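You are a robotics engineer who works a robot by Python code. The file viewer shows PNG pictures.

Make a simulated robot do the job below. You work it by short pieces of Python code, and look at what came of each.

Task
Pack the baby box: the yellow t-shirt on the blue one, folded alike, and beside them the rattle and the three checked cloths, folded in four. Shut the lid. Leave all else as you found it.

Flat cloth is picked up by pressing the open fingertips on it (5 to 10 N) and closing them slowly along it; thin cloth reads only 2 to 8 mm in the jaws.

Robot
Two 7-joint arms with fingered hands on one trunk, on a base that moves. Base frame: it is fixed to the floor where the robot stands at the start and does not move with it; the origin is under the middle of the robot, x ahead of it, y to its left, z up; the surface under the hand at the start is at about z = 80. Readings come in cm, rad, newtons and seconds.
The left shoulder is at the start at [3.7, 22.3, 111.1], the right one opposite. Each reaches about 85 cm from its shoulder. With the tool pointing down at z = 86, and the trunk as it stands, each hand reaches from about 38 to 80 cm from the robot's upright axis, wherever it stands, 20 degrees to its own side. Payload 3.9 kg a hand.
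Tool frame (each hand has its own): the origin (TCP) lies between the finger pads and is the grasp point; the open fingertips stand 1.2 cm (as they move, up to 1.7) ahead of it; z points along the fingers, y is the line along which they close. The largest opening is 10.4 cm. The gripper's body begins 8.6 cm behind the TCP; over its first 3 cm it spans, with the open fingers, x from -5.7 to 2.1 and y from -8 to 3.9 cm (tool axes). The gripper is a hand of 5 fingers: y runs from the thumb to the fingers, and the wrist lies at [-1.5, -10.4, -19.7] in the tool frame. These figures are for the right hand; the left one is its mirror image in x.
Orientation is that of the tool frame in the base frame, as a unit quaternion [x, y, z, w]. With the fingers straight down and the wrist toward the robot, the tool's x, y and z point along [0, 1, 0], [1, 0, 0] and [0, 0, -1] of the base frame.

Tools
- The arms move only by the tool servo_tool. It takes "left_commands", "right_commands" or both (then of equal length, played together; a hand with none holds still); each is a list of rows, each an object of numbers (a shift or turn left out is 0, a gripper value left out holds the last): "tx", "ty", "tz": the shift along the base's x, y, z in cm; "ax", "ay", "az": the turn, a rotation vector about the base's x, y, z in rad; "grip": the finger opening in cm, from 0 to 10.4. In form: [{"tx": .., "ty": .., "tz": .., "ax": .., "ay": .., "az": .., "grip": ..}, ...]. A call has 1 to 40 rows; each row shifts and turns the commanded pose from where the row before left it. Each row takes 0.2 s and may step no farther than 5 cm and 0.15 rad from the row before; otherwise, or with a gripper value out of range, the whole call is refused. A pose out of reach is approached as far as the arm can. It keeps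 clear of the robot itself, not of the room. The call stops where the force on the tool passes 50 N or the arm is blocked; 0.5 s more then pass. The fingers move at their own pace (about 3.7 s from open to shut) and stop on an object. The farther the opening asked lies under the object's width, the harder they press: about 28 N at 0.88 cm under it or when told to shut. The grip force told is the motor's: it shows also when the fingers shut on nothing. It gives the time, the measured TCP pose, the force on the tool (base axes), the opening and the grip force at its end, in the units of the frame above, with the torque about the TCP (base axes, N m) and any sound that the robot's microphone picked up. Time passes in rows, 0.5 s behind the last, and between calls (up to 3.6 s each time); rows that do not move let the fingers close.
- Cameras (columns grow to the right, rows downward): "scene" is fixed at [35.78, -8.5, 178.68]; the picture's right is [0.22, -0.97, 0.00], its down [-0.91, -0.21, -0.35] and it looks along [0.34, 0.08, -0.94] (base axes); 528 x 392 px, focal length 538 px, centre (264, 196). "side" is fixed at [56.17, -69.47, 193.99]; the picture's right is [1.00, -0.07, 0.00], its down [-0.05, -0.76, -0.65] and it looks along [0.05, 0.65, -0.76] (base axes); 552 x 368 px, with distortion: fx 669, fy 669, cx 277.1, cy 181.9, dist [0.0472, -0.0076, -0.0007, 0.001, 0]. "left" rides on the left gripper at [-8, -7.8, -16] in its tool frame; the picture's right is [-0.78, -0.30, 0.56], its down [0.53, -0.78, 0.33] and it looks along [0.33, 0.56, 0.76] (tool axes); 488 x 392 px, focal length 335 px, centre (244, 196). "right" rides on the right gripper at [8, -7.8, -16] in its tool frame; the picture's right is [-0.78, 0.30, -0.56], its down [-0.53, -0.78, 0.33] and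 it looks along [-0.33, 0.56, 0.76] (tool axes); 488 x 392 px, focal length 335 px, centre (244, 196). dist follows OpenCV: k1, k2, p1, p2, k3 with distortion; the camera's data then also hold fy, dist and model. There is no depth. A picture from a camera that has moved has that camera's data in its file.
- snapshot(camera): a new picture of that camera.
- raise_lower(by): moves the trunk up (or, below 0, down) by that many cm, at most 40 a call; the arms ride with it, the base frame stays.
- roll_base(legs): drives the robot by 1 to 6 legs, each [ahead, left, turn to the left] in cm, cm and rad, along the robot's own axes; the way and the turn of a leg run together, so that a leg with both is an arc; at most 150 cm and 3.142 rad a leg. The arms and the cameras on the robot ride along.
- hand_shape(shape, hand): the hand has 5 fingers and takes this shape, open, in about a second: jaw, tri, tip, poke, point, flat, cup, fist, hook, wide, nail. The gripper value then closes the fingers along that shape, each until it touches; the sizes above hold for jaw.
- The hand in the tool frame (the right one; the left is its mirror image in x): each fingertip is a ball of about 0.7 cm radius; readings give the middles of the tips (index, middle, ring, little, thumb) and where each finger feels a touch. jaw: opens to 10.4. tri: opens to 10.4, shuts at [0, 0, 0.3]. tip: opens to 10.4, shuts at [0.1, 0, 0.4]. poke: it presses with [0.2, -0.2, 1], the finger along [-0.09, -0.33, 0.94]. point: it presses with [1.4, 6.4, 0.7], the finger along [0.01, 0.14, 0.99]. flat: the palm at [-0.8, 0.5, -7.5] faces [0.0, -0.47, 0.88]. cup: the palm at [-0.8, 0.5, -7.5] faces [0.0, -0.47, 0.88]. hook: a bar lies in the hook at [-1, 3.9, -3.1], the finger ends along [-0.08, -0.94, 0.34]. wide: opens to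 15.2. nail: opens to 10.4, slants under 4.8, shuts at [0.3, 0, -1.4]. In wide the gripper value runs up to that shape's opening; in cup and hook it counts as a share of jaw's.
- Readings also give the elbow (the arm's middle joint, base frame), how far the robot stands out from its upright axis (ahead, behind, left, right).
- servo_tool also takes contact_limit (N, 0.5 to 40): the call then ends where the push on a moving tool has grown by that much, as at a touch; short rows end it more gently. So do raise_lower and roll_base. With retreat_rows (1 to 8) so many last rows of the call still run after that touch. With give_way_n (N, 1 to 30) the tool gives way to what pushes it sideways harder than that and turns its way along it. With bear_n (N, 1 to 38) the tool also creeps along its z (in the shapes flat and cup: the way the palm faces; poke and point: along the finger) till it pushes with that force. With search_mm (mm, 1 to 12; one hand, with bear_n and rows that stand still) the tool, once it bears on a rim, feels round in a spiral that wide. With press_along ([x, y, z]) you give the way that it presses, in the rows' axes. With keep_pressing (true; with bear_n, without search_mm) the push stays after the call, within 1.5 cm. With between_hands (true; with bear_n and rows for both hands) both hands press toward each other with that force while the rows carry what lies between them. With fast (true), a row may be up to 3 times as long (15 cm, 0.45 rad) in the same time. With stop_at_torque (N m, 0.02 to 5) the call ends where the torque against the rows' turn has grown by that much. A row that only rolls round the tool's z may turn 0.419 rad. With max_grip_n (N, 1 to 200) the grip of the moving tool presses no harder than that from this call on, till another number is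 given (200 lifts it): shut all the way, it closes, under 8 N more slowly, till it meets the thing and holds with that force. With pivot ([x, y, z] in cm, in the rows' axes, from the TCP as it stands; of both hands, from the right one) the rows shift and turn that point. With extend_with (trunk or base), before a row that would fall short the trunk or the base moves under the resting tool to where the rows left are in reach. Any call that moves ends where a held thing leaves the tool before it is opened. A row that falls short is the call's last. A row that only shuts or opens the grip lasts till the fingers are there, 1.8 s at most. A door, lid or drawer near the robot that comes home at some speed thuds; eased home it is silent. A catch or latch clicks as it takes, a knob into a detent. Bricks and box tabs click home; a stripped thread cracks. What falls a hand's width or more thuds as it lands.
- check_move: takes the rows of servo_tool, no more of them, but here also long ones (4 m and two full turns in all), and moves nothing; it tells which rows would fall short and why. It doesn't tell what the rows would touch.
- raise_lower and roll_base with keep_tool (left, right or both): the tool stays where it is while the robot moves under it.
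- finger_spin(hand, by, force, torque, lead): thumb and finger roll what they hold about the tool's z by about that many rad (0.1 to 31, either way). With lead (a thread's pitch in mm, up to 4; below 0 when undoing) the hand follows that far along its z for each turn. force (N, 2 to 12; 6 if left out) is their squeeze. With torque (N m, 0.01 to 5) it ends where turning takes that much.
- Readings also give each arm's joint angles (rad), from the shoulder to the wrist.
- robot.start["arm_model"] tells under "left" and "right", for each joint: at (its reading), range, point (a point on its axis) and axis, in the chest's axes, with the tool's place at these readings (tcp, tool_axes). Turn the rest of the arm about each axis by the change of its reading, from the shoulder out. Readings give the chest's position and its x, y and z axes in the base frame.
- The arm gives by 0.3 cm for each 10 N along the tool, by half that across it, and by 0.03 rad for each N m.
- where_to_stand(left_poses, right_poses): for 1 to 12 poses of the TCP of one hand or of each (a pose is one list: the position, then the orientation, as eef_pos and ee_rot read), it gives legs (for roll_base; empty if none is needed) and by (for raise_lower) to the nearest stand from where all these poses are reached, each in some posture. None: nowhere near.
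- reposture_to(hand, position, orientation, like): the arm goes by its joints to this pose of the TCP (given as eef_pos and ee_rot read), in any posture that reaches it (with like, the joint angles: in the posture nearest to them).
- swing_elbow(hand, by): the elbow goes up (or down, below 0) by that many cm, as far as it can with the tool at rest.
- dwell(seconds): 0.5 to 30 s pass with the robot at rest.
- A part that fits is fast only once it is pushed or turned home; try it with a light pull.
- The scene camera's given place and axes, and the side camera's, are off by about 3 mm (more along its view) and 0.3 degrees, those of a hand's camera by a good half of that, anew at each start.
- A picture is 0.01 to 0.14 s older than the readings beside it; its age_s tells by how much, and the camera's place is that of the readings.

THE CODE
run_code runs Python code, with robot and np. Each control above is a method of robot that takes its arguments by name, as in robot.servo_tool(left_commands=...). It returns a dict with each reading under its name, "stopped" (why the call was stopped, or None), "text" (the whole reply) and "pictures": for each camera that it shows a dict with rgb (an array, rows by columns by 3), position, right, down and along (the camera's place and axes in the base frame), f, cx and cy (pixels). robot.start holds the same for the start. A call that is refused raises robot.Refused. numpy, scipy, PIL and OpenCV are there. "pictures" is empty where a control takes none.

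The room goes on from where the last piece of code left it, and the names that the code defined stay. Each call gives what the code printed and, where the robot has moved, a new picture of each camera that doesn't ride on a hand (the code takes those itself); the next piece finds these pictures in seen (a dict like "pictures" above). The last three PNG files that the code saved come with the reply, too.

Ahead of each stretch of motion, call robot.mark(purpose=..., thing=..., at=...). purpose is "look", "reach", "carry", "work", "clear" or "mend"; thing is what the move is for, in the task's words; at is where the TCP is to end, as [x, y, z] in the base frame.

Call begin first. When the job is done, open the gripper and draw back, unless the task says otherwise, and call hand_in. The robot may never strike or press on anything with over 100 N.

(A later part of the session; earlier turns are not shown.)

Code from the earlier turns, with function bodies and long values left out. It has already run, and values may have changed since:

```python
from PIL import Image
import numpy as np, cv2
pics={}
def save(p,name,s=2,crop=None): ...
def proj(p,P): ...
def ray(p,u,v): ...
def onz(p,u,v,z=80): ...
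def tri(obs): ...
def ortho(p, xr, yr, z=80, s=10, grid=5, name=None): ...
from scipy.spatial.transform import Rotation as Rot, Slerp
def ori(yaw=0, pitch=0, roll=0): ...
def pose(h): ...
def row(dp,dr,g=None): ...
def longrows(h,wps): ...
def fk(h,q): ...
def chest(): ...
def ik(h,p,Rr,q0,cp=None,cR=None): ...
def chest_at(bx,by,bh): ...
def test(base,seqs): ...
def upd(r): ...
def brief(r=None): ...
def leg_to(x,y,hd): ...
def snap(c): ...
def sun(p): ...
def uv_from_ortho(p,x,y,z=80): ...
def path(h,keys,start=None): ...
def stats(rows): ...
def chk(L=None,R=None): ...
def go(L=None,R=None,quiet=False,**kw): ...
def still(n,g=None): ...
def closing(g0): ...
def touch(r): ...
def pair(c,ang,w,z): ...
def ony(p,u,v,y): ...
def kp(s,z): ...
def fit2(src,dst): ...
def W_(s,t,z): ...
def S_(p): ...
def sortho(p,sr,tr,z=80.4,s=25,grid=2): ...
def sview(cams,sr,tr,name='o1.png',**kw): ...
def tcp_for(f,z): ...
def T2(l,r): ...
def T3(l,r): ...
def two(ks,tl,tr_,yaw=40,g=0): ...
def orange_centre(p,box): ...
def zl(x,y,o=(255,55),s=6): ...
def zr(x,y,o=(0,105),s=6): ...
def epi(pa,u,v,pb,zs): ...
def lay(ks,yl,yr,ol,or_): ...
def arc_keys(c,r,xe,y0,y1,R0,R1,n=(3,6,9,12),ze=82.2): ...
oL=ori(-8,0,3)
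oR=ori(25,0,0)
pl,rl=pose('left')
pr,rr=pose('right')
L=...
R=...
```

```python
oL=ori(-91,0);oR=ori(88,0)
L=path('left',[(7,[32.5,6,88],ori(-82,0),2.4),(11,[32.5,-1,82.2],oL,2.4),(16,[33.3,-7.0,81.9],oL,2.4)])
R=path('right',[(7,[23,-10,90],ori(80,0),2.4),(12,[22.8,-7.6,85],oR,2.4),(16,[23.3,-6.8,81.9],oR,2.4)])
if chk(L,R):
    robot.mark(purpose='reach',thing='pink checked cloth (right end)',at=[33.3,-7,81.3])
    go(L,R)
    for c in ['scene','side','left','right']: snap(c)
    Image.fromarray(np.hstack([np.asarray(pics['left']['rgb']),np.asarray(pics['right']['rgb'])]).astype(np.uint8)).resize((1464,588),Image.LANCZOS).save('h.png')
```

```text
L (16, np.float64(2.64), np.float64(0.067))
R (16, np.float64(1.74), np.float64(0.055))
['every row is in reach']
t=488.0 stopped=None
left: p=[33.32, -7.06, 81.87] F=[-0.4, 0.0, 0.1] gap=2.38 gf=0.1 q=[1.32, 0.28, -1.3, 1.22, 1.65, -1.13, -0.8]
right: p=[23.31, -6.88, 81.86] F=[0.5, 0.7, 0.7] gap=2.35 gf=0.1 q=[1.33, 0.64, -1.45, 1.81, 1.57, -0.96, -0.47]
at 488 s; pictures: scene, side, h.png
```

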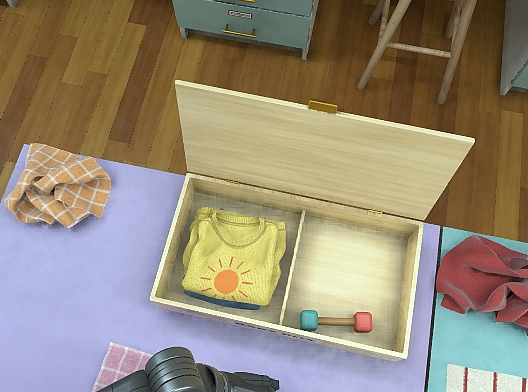

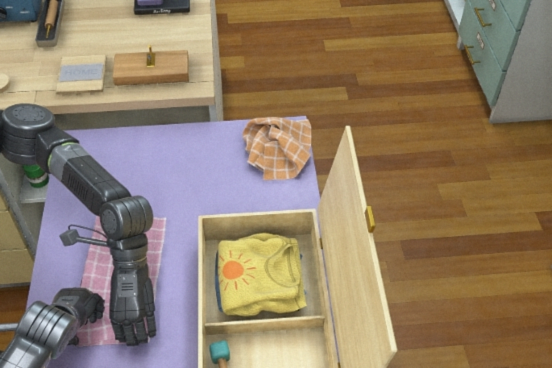

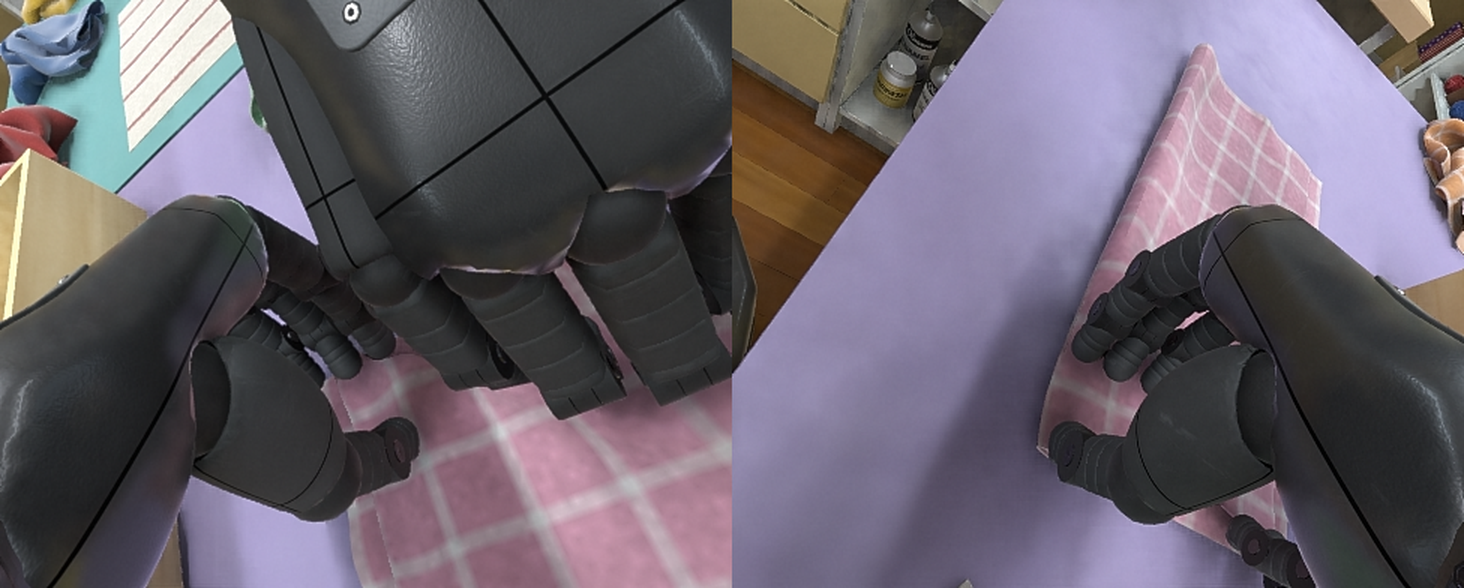

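```python
print(onz(pics['right'],207,303,80.7),onz(pics['right'],(1203-732)/1.5,46/1.5,81),onz(pics['right'],(1322-732)/1.5,183/1.5,80.3),onz(pics['left'],330/1.5,381/1.5,80.3))
Image.fromarray(np.hstack([ortho(pics[c],(18,42),(-14,26),z=80.5,s=18,grid=2) for c in ['side','right']])).save('o2.png')
```

```text
[22.92849225 -9.52578119 80.7       ] [24.46775769 20.90387116 81.        ] [38.80538453 19.45633999 80.3       ] [36.17321388 -9.27854267 80.3       ]
at 488 s; pictures: o2.png
```

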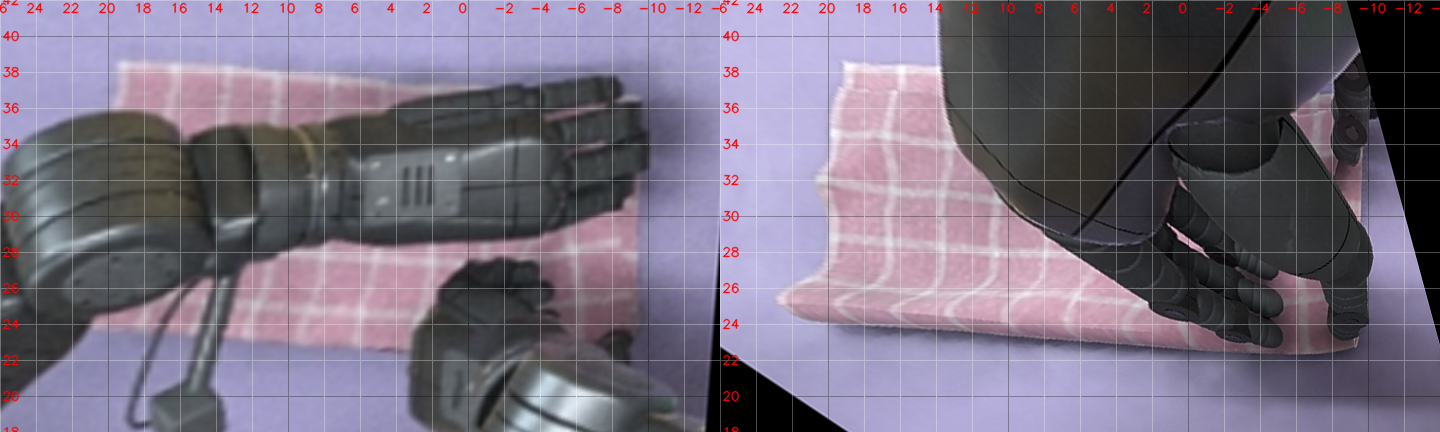

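```python
L=[row([0,-0.25,-0.15],[0,0,0],2.4)]*2+still(3,2.4);R=[row([0.15,-0.3,-0.15],[0,0,0],2.4)]*2+still(3,2.4)
robot.mark(purpose='work',thing='pink checked cloth (second fold)',at=[35.4,16.6,82.4])
go(L[:2],R[:2],quiet=True)
go(still(3),still(3),bear_n=6)
go(closing(2.4),closing(2.4),bear_n=6,max_grip_n=15)
pl,rl=pose('left');pr,rr=pose('right')
def gfold(p0,p1,apex,R0,R1=None,n=(3,8,10,12,17,19)):
    # straight 45-degree rise to above the fold line, straight descent to p1
    p0=np.array(p0,float);p1=np.array(p1,float);R1=R0 if R1 is None else R1
    def P(f,z): q=p0+(p1-p0)*f;q[2]=z;return q
    fa=apex[0];za=apex[1]
    return [(n[0],P(0.12,p0[2]+3.2),R0,0),(n[1],P(fa-0.1,za-1.6),R0,0),(n[2],P(fa,za),R0,0),(n[3],P(fa+0.11,za-2.0),R0,0),(n[4],P(0.92,p1[2]+1.9),R1,0),(n[5],p1,R1,0)]
L=path('left',gfold(pl,[35.5,16.8,82.5],(0.5,92.0),rl));R=path('right',gfold(pr,[25.4,17.6,82.5],(0.5,92.2),rr))
if chk(L,R):
    go(L[:10],R[:10])
    for c in ['scene','side','left','right']: snap(c)
    Image.fromarray(np.hstack([np.asarray(pics['left']['rgb']),np.asarray(pics['right']['rgb'])]).astype(np.uint8)).resize((1464,588),Image.LANCZOS).save('h.png')
    save(pics['side'],'side.png',4,(20,140,240,368))
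```

```text
t=489.9 stopped=None
left: p=[33.3, -7.58, 81.31] F=[-0.1, 0.3, 5.4] gap=2.44 gf=0.1 q=[1.31, 0.26, -1.3, 1.2, 1.65, -1.12, -0.8]
right: p=[23.57, -7.38, 81.29] F=[0.1, 0.9, 5.7] gap=2.38 gf=0.0 q=[1.31, 0.65, -1.45, 1.79, 1.58, -0.95, -0.5]
t=492.6 stopped=None
left: p=[33.26, -7.61, 81.22] F=[-1.2, -0.1, 6.4] gap=0.66 gf=15.2 q=[1.31, 0.26, -1.3, 1.2, 1.64, -1.12, -0.8]
right: p=[23.61, -7.34, 81.26] F=[0.9, 1.3, 5.3] gap=0.7 gf=14.6 q=[1.31, 0.65, -1.45, 1.79, 1.58, -0.95, -0.5]
L (19, np.float64(2.0), np.float64(0.0))
R (19, np.float64(2.06), np.float64(0.0))
['every row is in reach']
t=495.9 stopped=None
left: p=[34.36, 4.63, 91.63] F=[-0.5, -0.3, -0.3] gap=0.33 gf=14.7 q=[1.43, 0.53, -1.18, 1.33, 1.8, -1.35, -0.86]
right: p=[24.45, 5.1, 91.83] F=[0.5, 0.7, 0.5] gap=0.26 gf=15.3 q=[1.52, 0.3, -1.4, 1.64, 1.59, -1.08, -0.24]
at 496 s; pictures: scene, side, h.png, side.png
```

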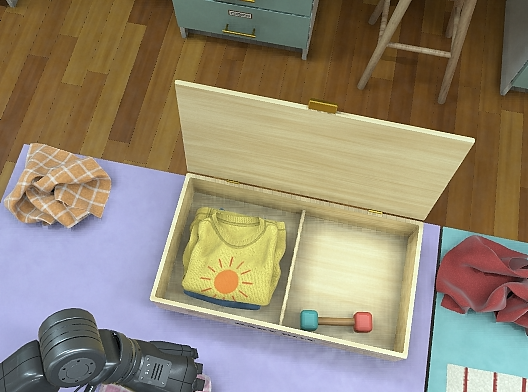

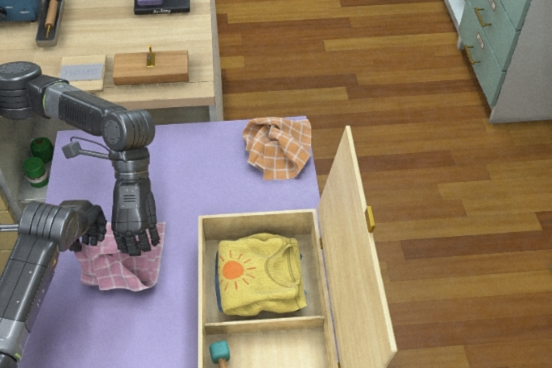

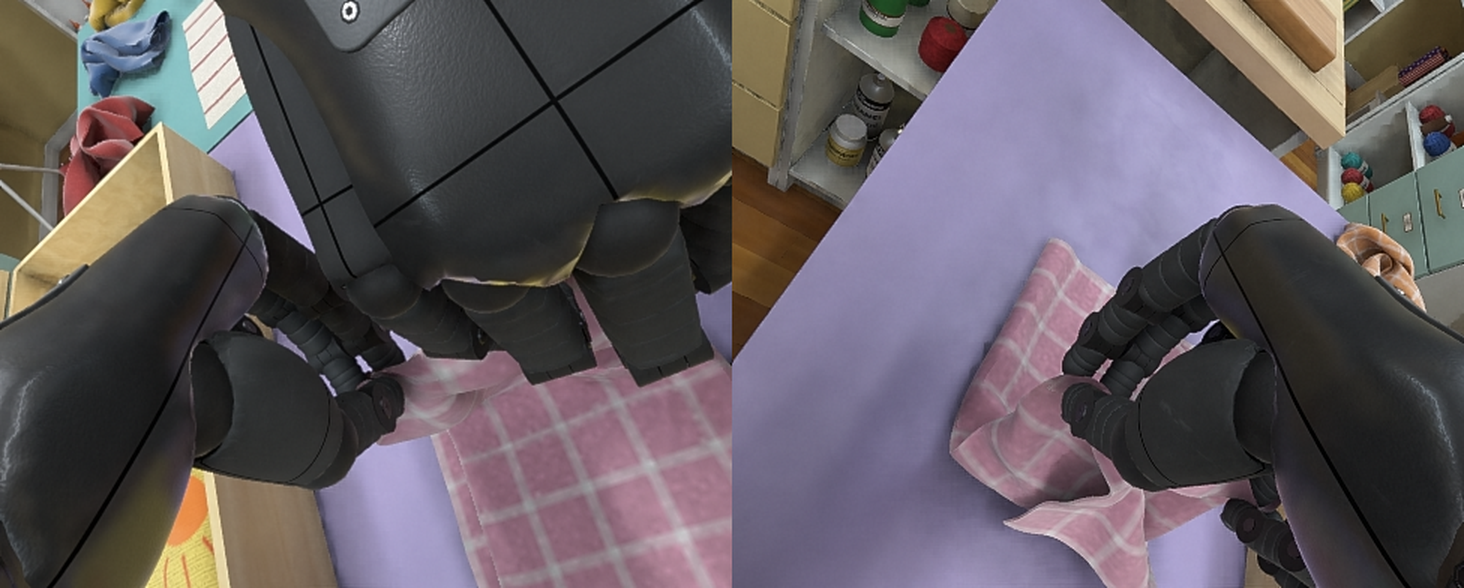

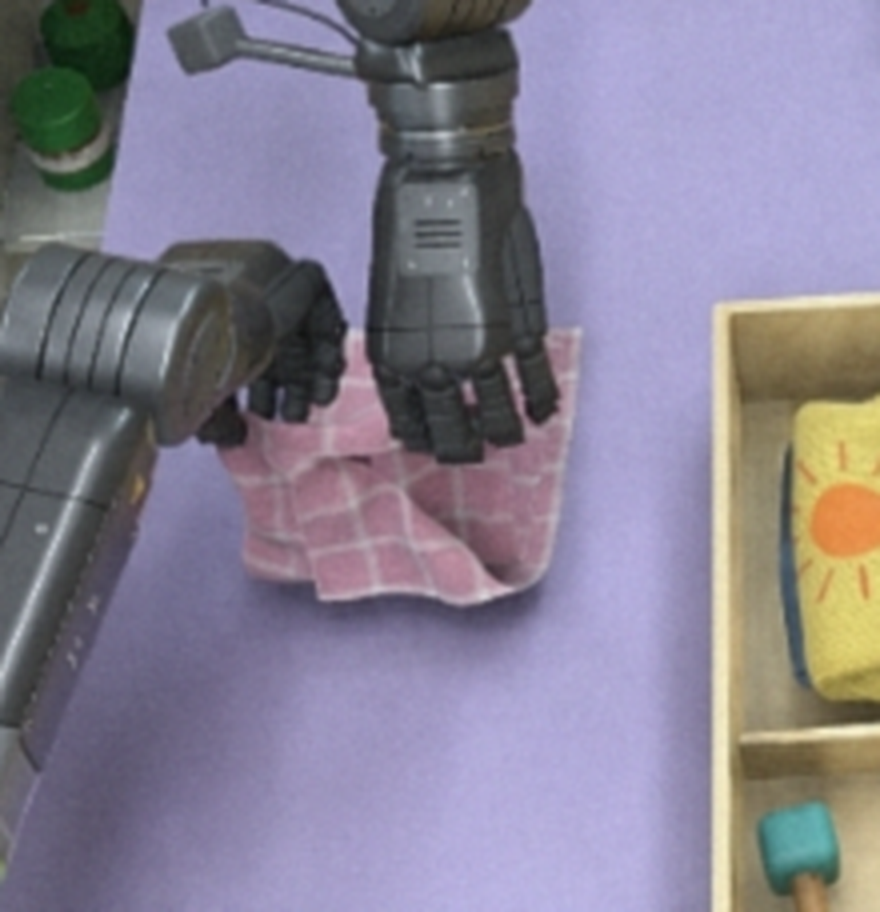

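```python
print(onz(pics['side'],165.5,222.5,80.2),onz(pics['right'],(1052-732)/1.5,240/1.5,80.8),tri([(pics['right'],(1003-732)/1.5,523/1.5),(pics['side'],20+319/4,140+600/4)]))
pl,rl=pose('left');pr,rr=pose('right')
L=path('left',[(2,[34.6,7.3,89.9],rl,0),(7,[35.3,14.2,84.2],rl,0),(9,[35.5,16.2,82.5],rl,0)])
R=path('right',[(2,[24.7,7.9,90.1],rr,0),(7,[25.3,15,84.3],rr,0),(9,[25.4,17.1,82.5],rr,0)])
go(L,R)
for c in ['scene','side','left','right']: snap(c)
Image.fromarray(np.hstack([np.asarray(pics['left']['rgb']),np.asarray(pics['right']['rgb'])]).astype(np.uint8)).resize((1464,588),Image.LANCZOS).save('h.png')
save(pics['side'],'side.png',4,(20,100,240,330))
```

```text
[38.43700933 18.36938761 80.2       ] [24.09200944 18.80469265 80.8       ] (array([26.9310836 ,  0.89107187, 82.81699158]), [array([ 0.5, -0.3]), array([-0.1,  0.2])])
t=498.2 stopped=None
left: p=[35.55, 16.28, 82.5] F=[-0.4, -0.4, 0.6] gap=0.33 gf=15.5 q=[1.27, 0.68, -1.16, 1.18, 1.84, -1.35, -1.21]
right: p=[25.49, 17.13, 82.47] F=[1.0, 0.6, 0.5] gap=0.26 gf=15.0 q=[1.4, -0.07, -1.49, 1.21, 1.48, -0.94, -0.33]
at 498 s; pictures: scene, side, h.png, side.png
```

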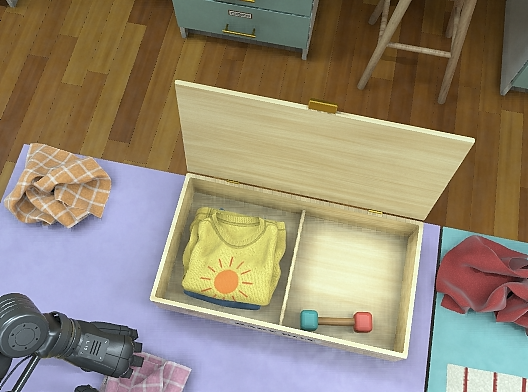

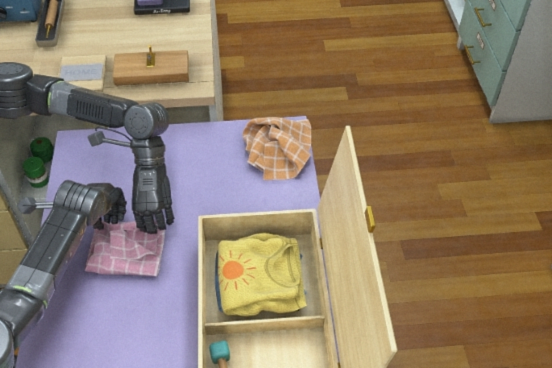

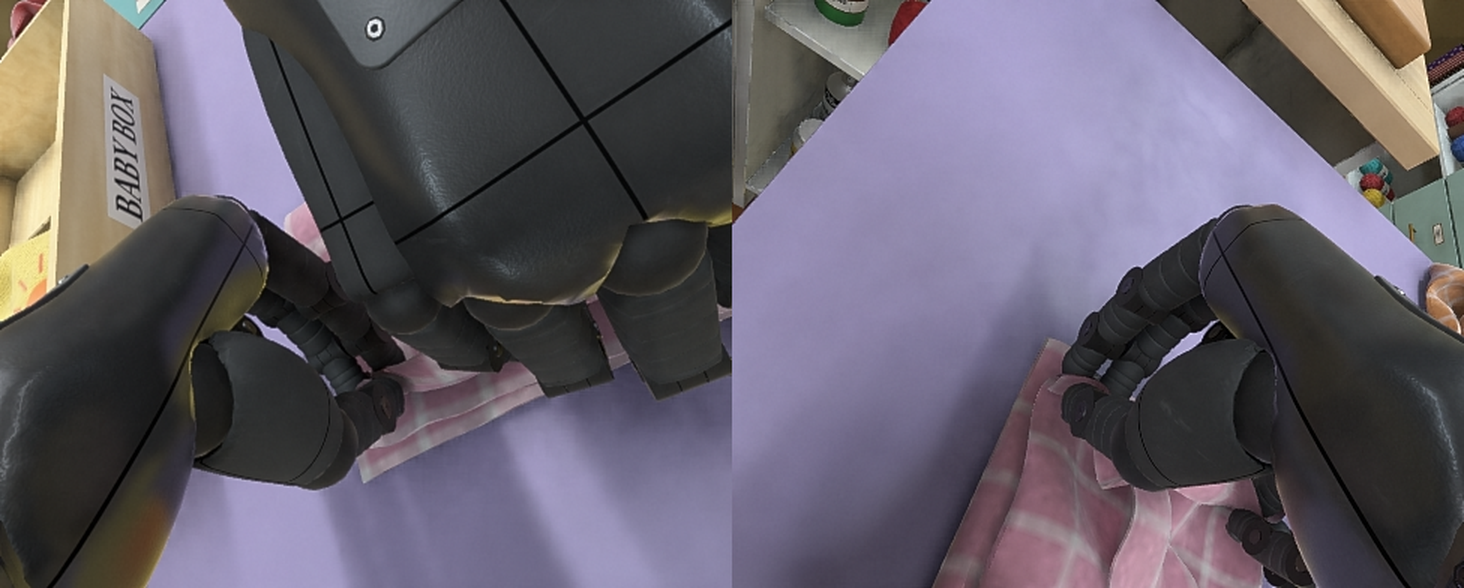

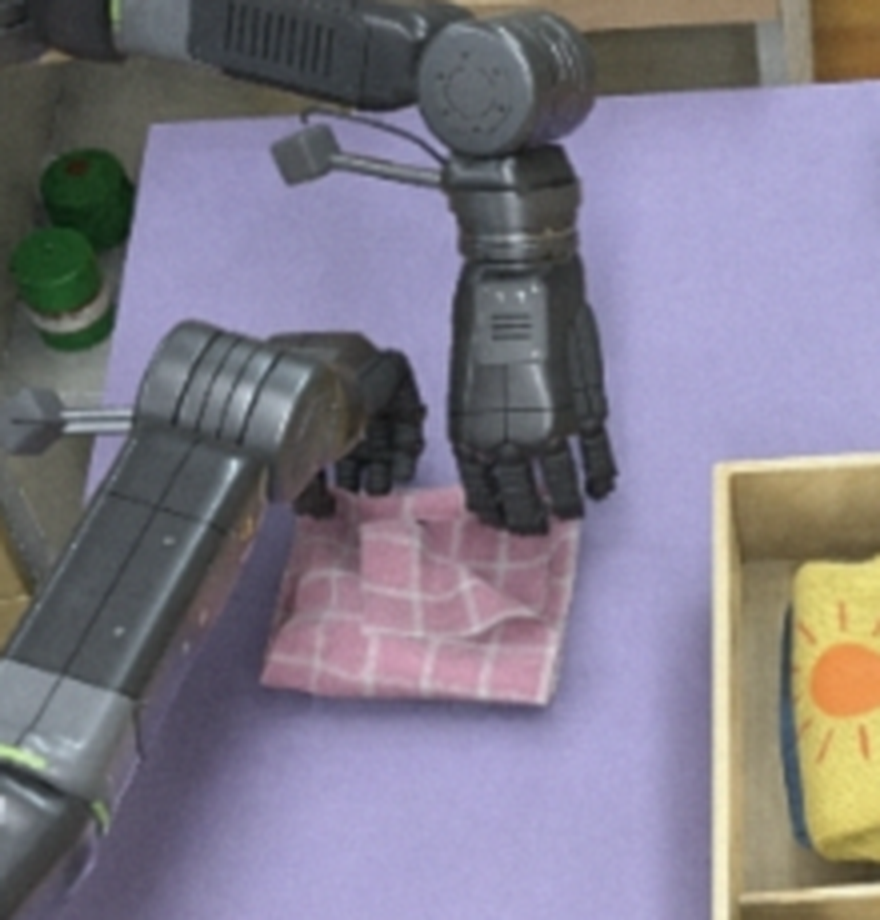

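```python
pl,rl=pose('left');pr,rr=pose('right')
L=path('left',[(3,pl,rl,2.4),(7,[35.8,20.2,82.4],rl,2.4),(9,[35.6,21,85],rl,2.4),(14,[33,19,92],ori(-72,0),2.4)])
R=path('right',[(3,pr,rr,2.4),(7,[25.4,21.0,82.4],rr,2.4),(9,[25,21,85.5],rr,2.4),(14,[22.5,12,94],ori(72,0),2.4),(17,[24,3,95],ori(66,0),2.4)])
L+=still(3,2.4)
if chk(L,R):
    robot.mark(purpose='clear',thing='pink checked cloth',at=[33,19,92])
    go(L,R)
    for c in ['scene','side','left','right']: snap(c)
    Image.fromarray(np.hstack([np.asarray(pics['left']['rgb']),np.asarray(pics['right']['rgb'])]).astype(np.uint8)).resize((1464,588),Image.LANCZOS).save('h.png')
    Image.fromarray(np.hstack([ortho(pics[c],(20,42),(1,23),z=81.3,s=30,grid=2) for c in ['left','right']])).save('o2.png')
```

```text
L (17, np.float64(1.84), np.float64(0.066))
R (17, np.float64(3.45), np.float64(0.056))
['every row is in reach']
t=502.8 stopped=None
left: p=[32.98, 18.99, 91.97] F=[-0.3, -0.1, 0.2] gap=2.35 gf=0.1 q=[1.37, 0.91, -1.13, 1.53, 1.8, -1.27, -0.73]
right: p=[23.94, 3.0, 95.08] F=[-0.2, 0.9, 0.9] gap=2.53 gf=0.0 q=[1.66, 0.4, -1.46, 1.84, 1.39, -1.05, 0.35]
at 503 s; pictures: scene, side, h.png, o2.png
```

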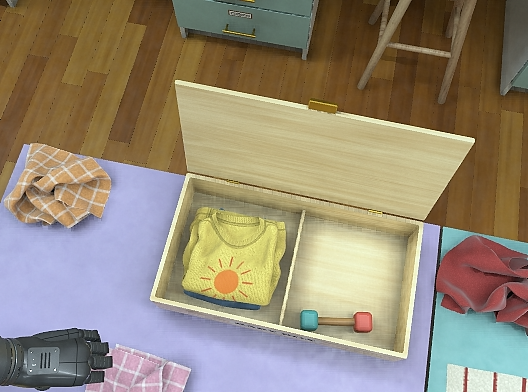

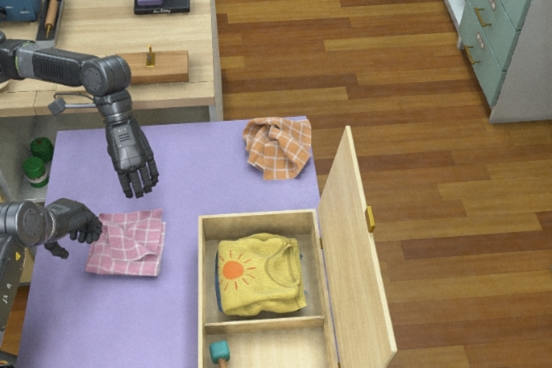

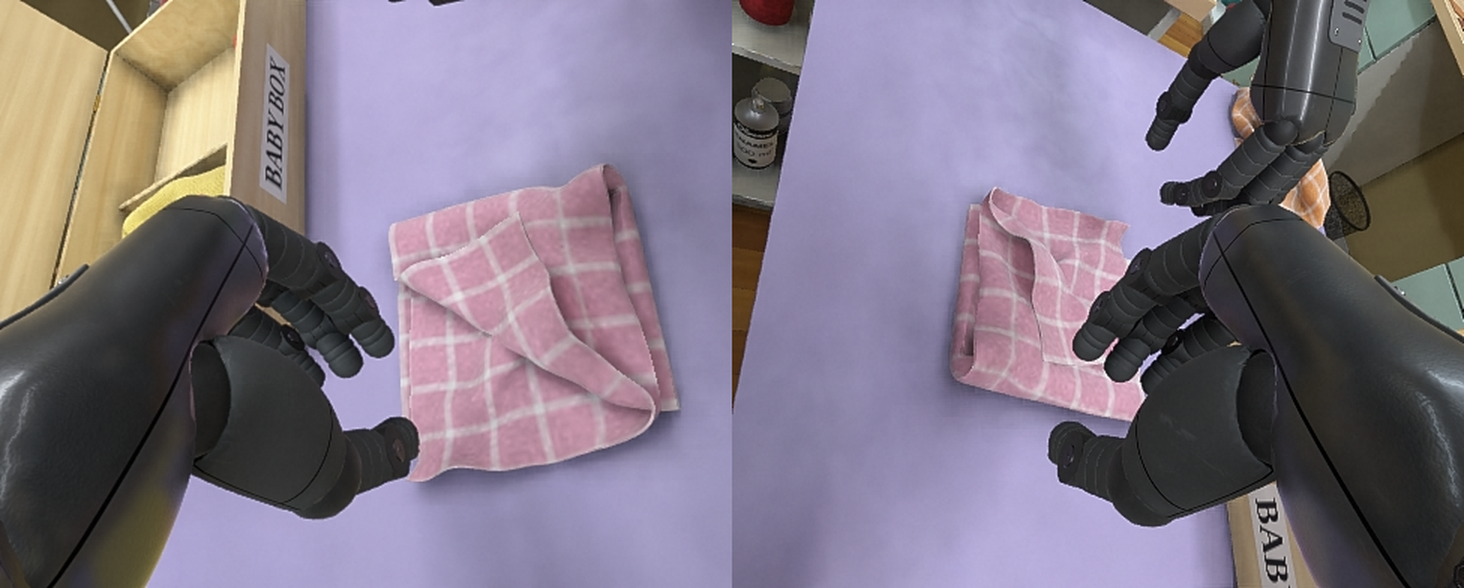

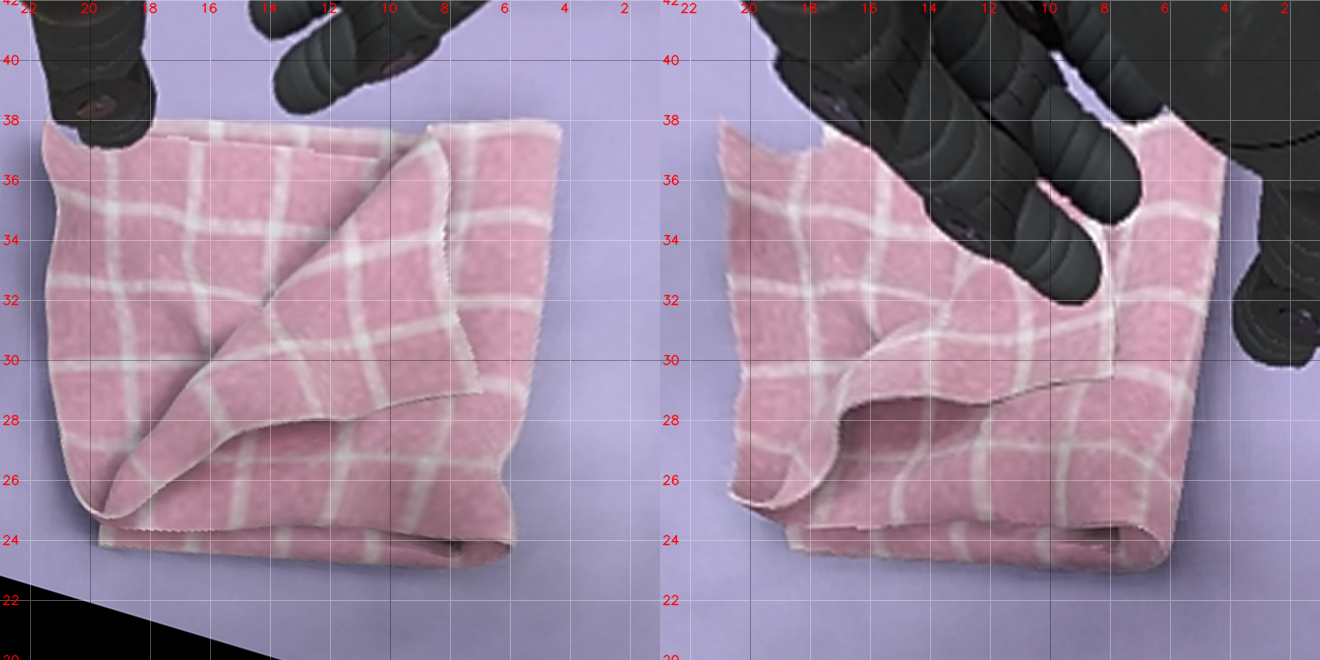

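```python
def fromortho(px,py,x1,y1,s,z,cam,off=0):
    return proj(pics[cam],np.array([x1-py/s,y1-(px-off)/s,z]))[0]
pairs=[('corner',(483,392),(1113,377)),('e1',(385,410),(1055,387)),('e2',(325,418),(990,402)),('e3',(232,437),(930,398)),('e4',(150,505),(838,420)),('x11',(367,333),(1025,328)),('crestfar',(432,140),(1090,150)),('top',(340,455),(982,437))]
for n,a,b in pairs:
    X,e=tri([(pics['left'],*fromortho(*a,42,23,30,81.3,'left')),(pics['right'],*fromortho(*b,42,23,30,81.3,'right',660))]);print(n,X.round(1),e)
save(pics['right'],'r.png',7,(135,115,290,290));save(pics['left'],'l.png',5,(250,95,465,335))
```

```text
corner [28.7  7.6 82.4] [array([-0.8, -0.1]), array([-0.7, -0.2])]
e1 [28.7  9.9 81.2] [array([-4.7, -0.6]), array([-3.6, -1.2])]
e2 [28.3 12.  81.3] [array([-3.3, -0.5]), array([-2.4, -0.9])]
e3 [28.3 14.6 80.4] [array([-10.5,  -2.1]), array([-6.8, -3. ])]
e4 [26.5 17.4 81.6] [array([-22. ,  -5.7]), array([-11.8,  -7. ])]
x11 [30.9 10.8 81.4] [array([-0.7, -0.1]), array([-0.6, -0.2])]
crestfar [37.2  8.7 81.3] [array([1.4, 0.2]), array([1.2, 0.2])]
top [26.9 12.  82.1] [array([-2.3, -0.3]), array([-1.6, -0.6])]
at 503 s; pictures: r.png, l.png
```

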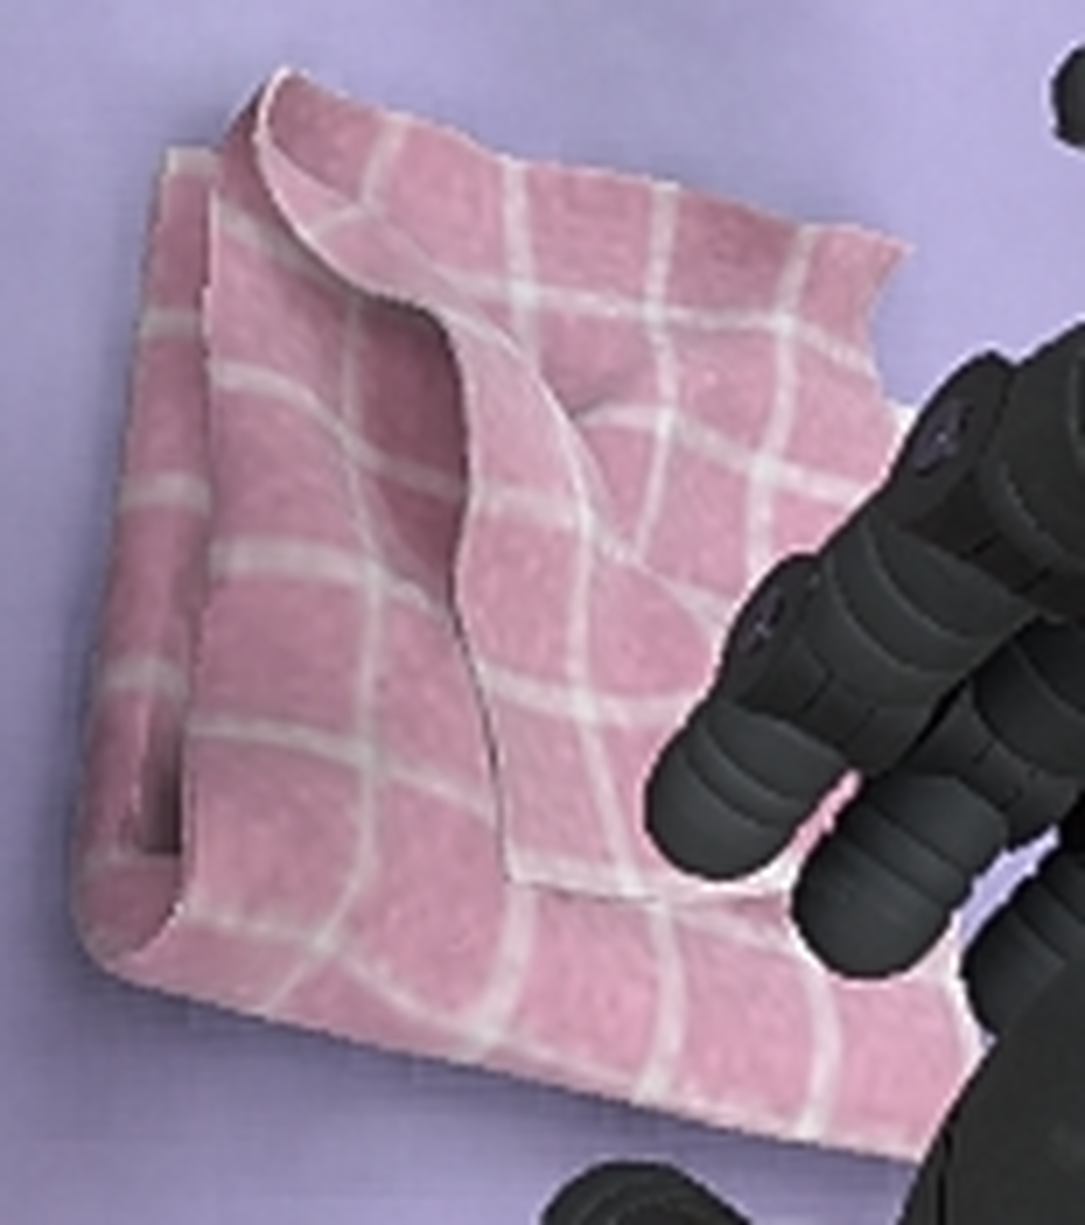

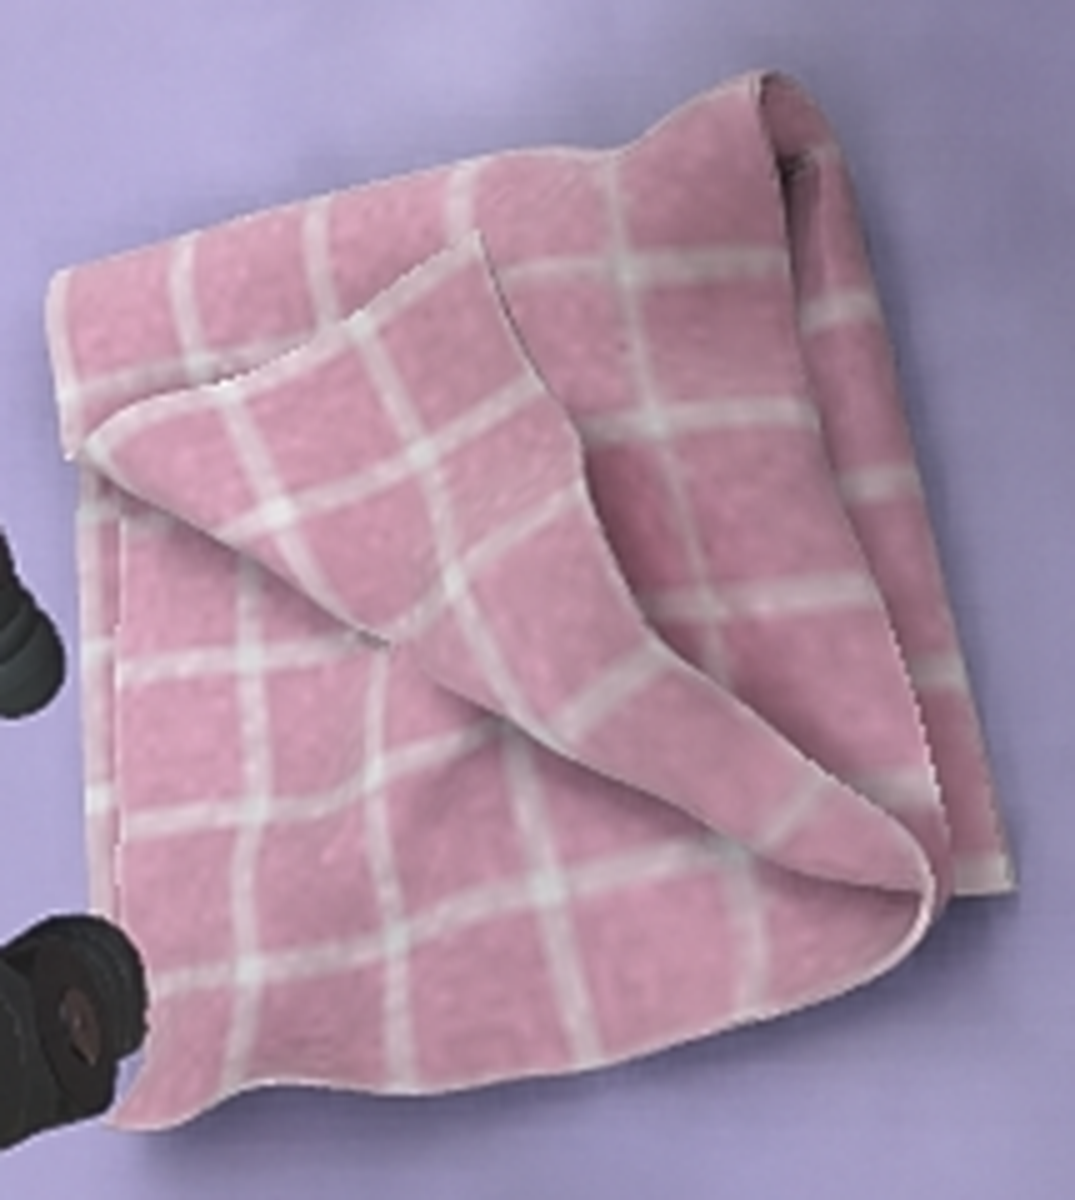

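```python
for n,a,b in [('c',(478,232),(515,880)),('e1',(540,380),(483,680)),('e2',(580,490),(470,497)),('e3',(668,650),(410,305)),('under',(625,268),(368,752)),('under2',(460,205),(515,925))]:
    X,e=tri([(pics['left'],*zl(*a,o=(250,95),s=5)),(pics['right'],*zr(*b,o=(135,115),s=7))]);print(n,X.round(1),e)
oR=ori(45,18)
G=np.array([28.9,8.0,82.55])
R=path('right',[(5,G+[-1,-1,4.5],oR,2.4),(9,G,oR,2.4)])
L=path('left',[(9,[33,27,94],ori(-60,0),2.4)])
if chk(L,R):
    robot.mark(purpose='mend',thing='pink checked cloth (dog-ear)',at=G.round(1).tolist())
    go(L,R)
    for c in ['left','right']: snap(c)
    Image.fromarray(np.hstack([np.asarray(pics['left']['rgb']),np.asarray(pics['right']['rgb'])]).astype(np.uint8)).resize((1464,588),Image.LANCZOS).save('h.png')
```

```text
c [28.8  7.6 82.4] [array([-1.6, -0.2]), array([-1.3, -0.4])]
e1 [28.4 10.6 82.2] [array([-2. , -0.2]), array([-1.5, -0.5])]
e2 [27.9 13.1 83. ] [array([-0.7, -0.1]), array([-0.5, -0.2])]
e3 [27. 16. 83.] [array([1.4, 0.2]), array([0.8, 0.3])]
under [26.6  9.2 82.3] [array([-1.1, -0.1]), array([-0.9, -0.3])]
under2 [28.9  7.  82.4] [array([-0.4, -0. ]), array([-0.4, -0.1])]
L (9, np.float64(0.92), np.float64(0.024))
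R (9, np.float64(2.36), np.float64(0.096))
['every row is in reach']
t=505.0 stopped=None
left: p=[32.98, 26.99, 94.06] F=[-0.7, -0.2, 0.3] gap=2.35 gf=0.1 q=[1.36, 1.06, -1.07, 1.51, 1.81, -1.29, -0.67]
right: p=[28.88, 7.96, 82.55] F=[0.6, 1.3, 1.9] gap=2.51 gf=0.1 q=[1.27, 0.32, -1.55, 1.78, 0.44, -0.87, 0.98]
at 505 s; pictures: scene, side, h.png
```

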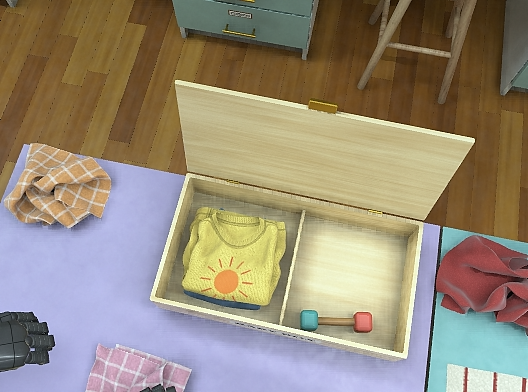

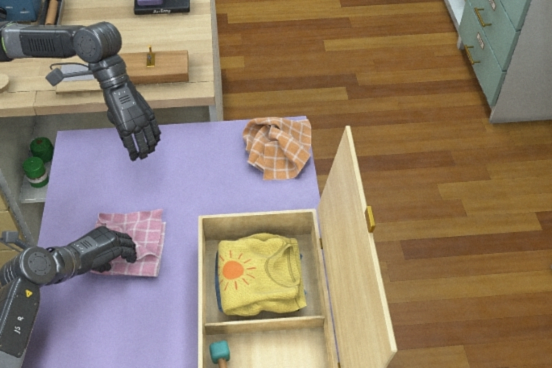

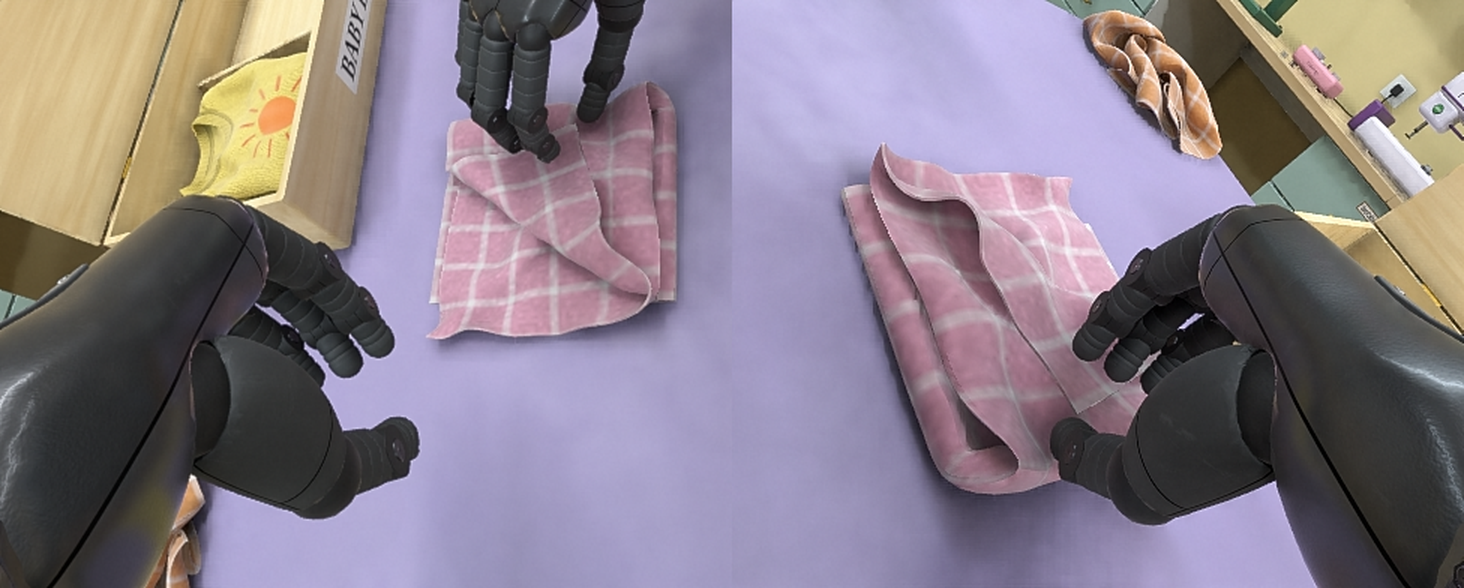

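```python
dv=np.array([0.55,0.55,0.0])
R=[row(dv/3+[0,0,0.05],[0,0,0],g) for g in (2.0,1.6,1.2)]+still(3,0)
go(None,R,max_grip_n=12)
pr,rr=pose('right')
go(None,path('right',[(4,pr+[1.3,1.6,3.0],rr,0)]))
for c in ['left','right']: snap(c)
Image.fromarray(np.hstack([np.asarray(pics['left']['rgb']),np.asarray(pics['right']['rgb'])]).astype(np.uint8)).resize((1464,588),Image.LANCZOS).save('h.png')
```

```text
t=507.0 stopped=None
left: p=[32.99, 27.0, 94.04] F=[-0.5, -0.4, 0.4] gap=2.35 gf=0.1 q=[1.36, 1.06, -1.07, 1.51, 1.81, -1.29, -0.67]
right: p=[29.39, 8.43, 82.65] F=[0.2, 0.8, 1.1] gap=0.88 gf=12.0 q=[1.27, 0.3, -1.54, 1.76, 0.45, -0.87, 0.97]
t=508.2 stopped=None
left: p=[32.99, 27.01, 94.05] F=[-0.4, -0.2, 0.3] gap=2.35 gf=0.0 q=[1.37, 1.06, -1.07, 1.51, 1.81, -1.29, -0.67]
right: p=[30.73, 10.05, 85.65] F=[0.4, 0.7, 0.7] gap=0.59 gf=12.3 q=[1.35, 0.25, -1.53, 1.71, 0.55, -0.88, 0.95]
at 508 s; pictures: scene, side, h.png
```

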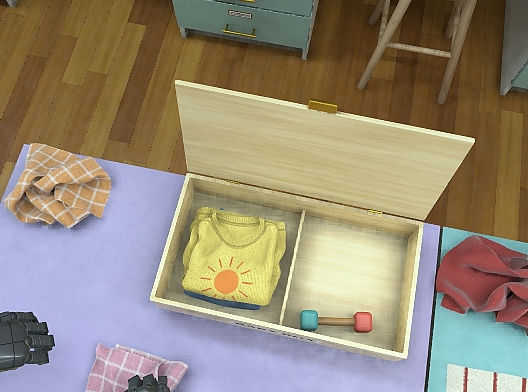

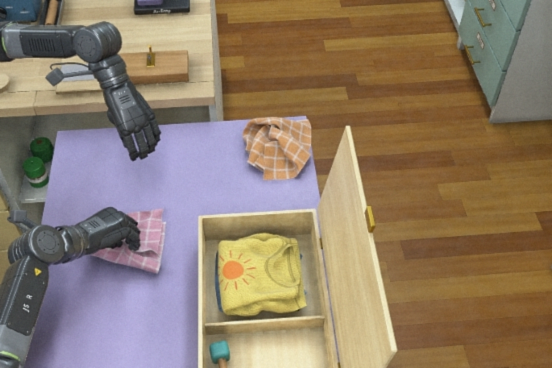

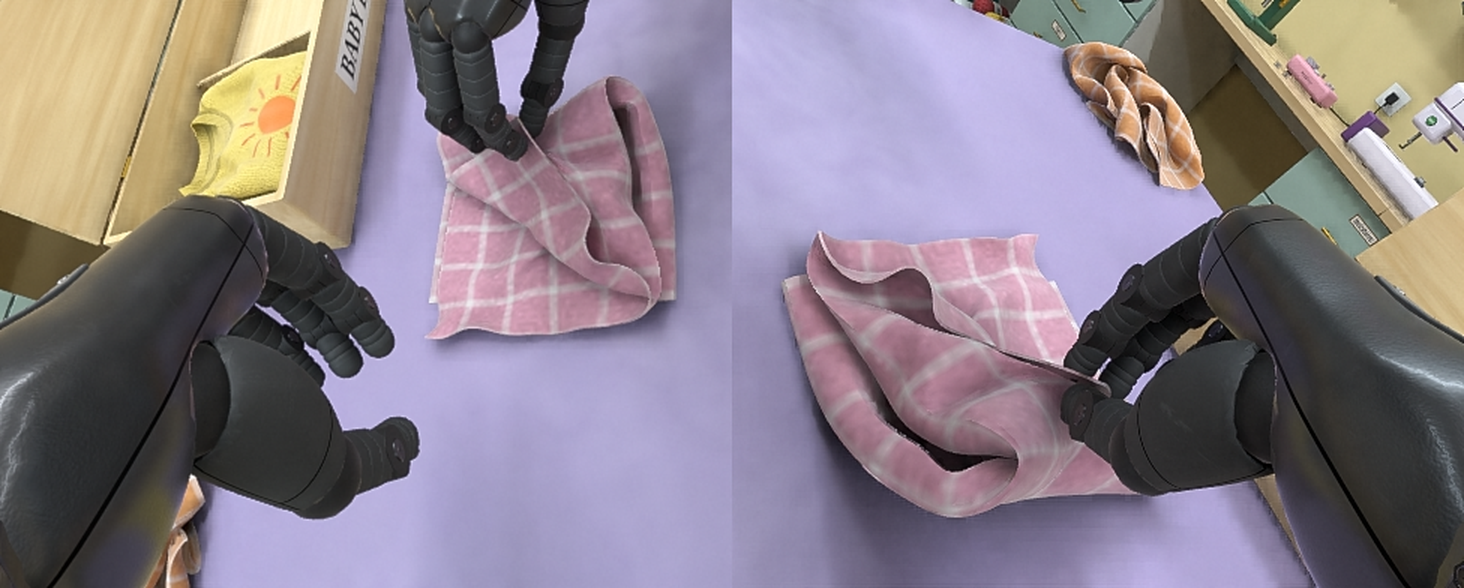

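```python
pr,rr=pose('right')
R=path('right',[(4,[29.3,8.3,83.4],rr,0),(7,[29.3,8.3,83.8],rr,2.6),(11,[28,9,88],ori(38,18),2.6)])
go(None,R)
for c in ['left','right']: snap(c)
Image.fromarray(np.hstack([np.asarray(pics['left']['rgb']),np.asarray(pics['right']['rgb'])]).astype(np.uint8)).resize((1464,588),Image.LANCZOS).save('h.png')
save(pics['right'],'r.png',5,(40,130,300,380));save(pics['left'],'l.png',6,(275,45,465,235))
```

```text
t=511.5 stopped=None
left: p=[32.98, 27.01, 94.0] F=[-0.7, 0.0, 0.2] gap=2.35 gf=0.1 q=[1.36, 1.06, -1.07, 1.5, 1.8, -1.29, -0.67]
right: p=[27.97, 9.01, 88.01] F=[0.6, 0.2, 0.5] gap=2.86 gf=0.0 q=[1.34, 0.25, -1.49, 1.87, 0.45, -1.12, 1.1]
at 511 s; pictures: scene, side, h.png, r.png, l.png
```

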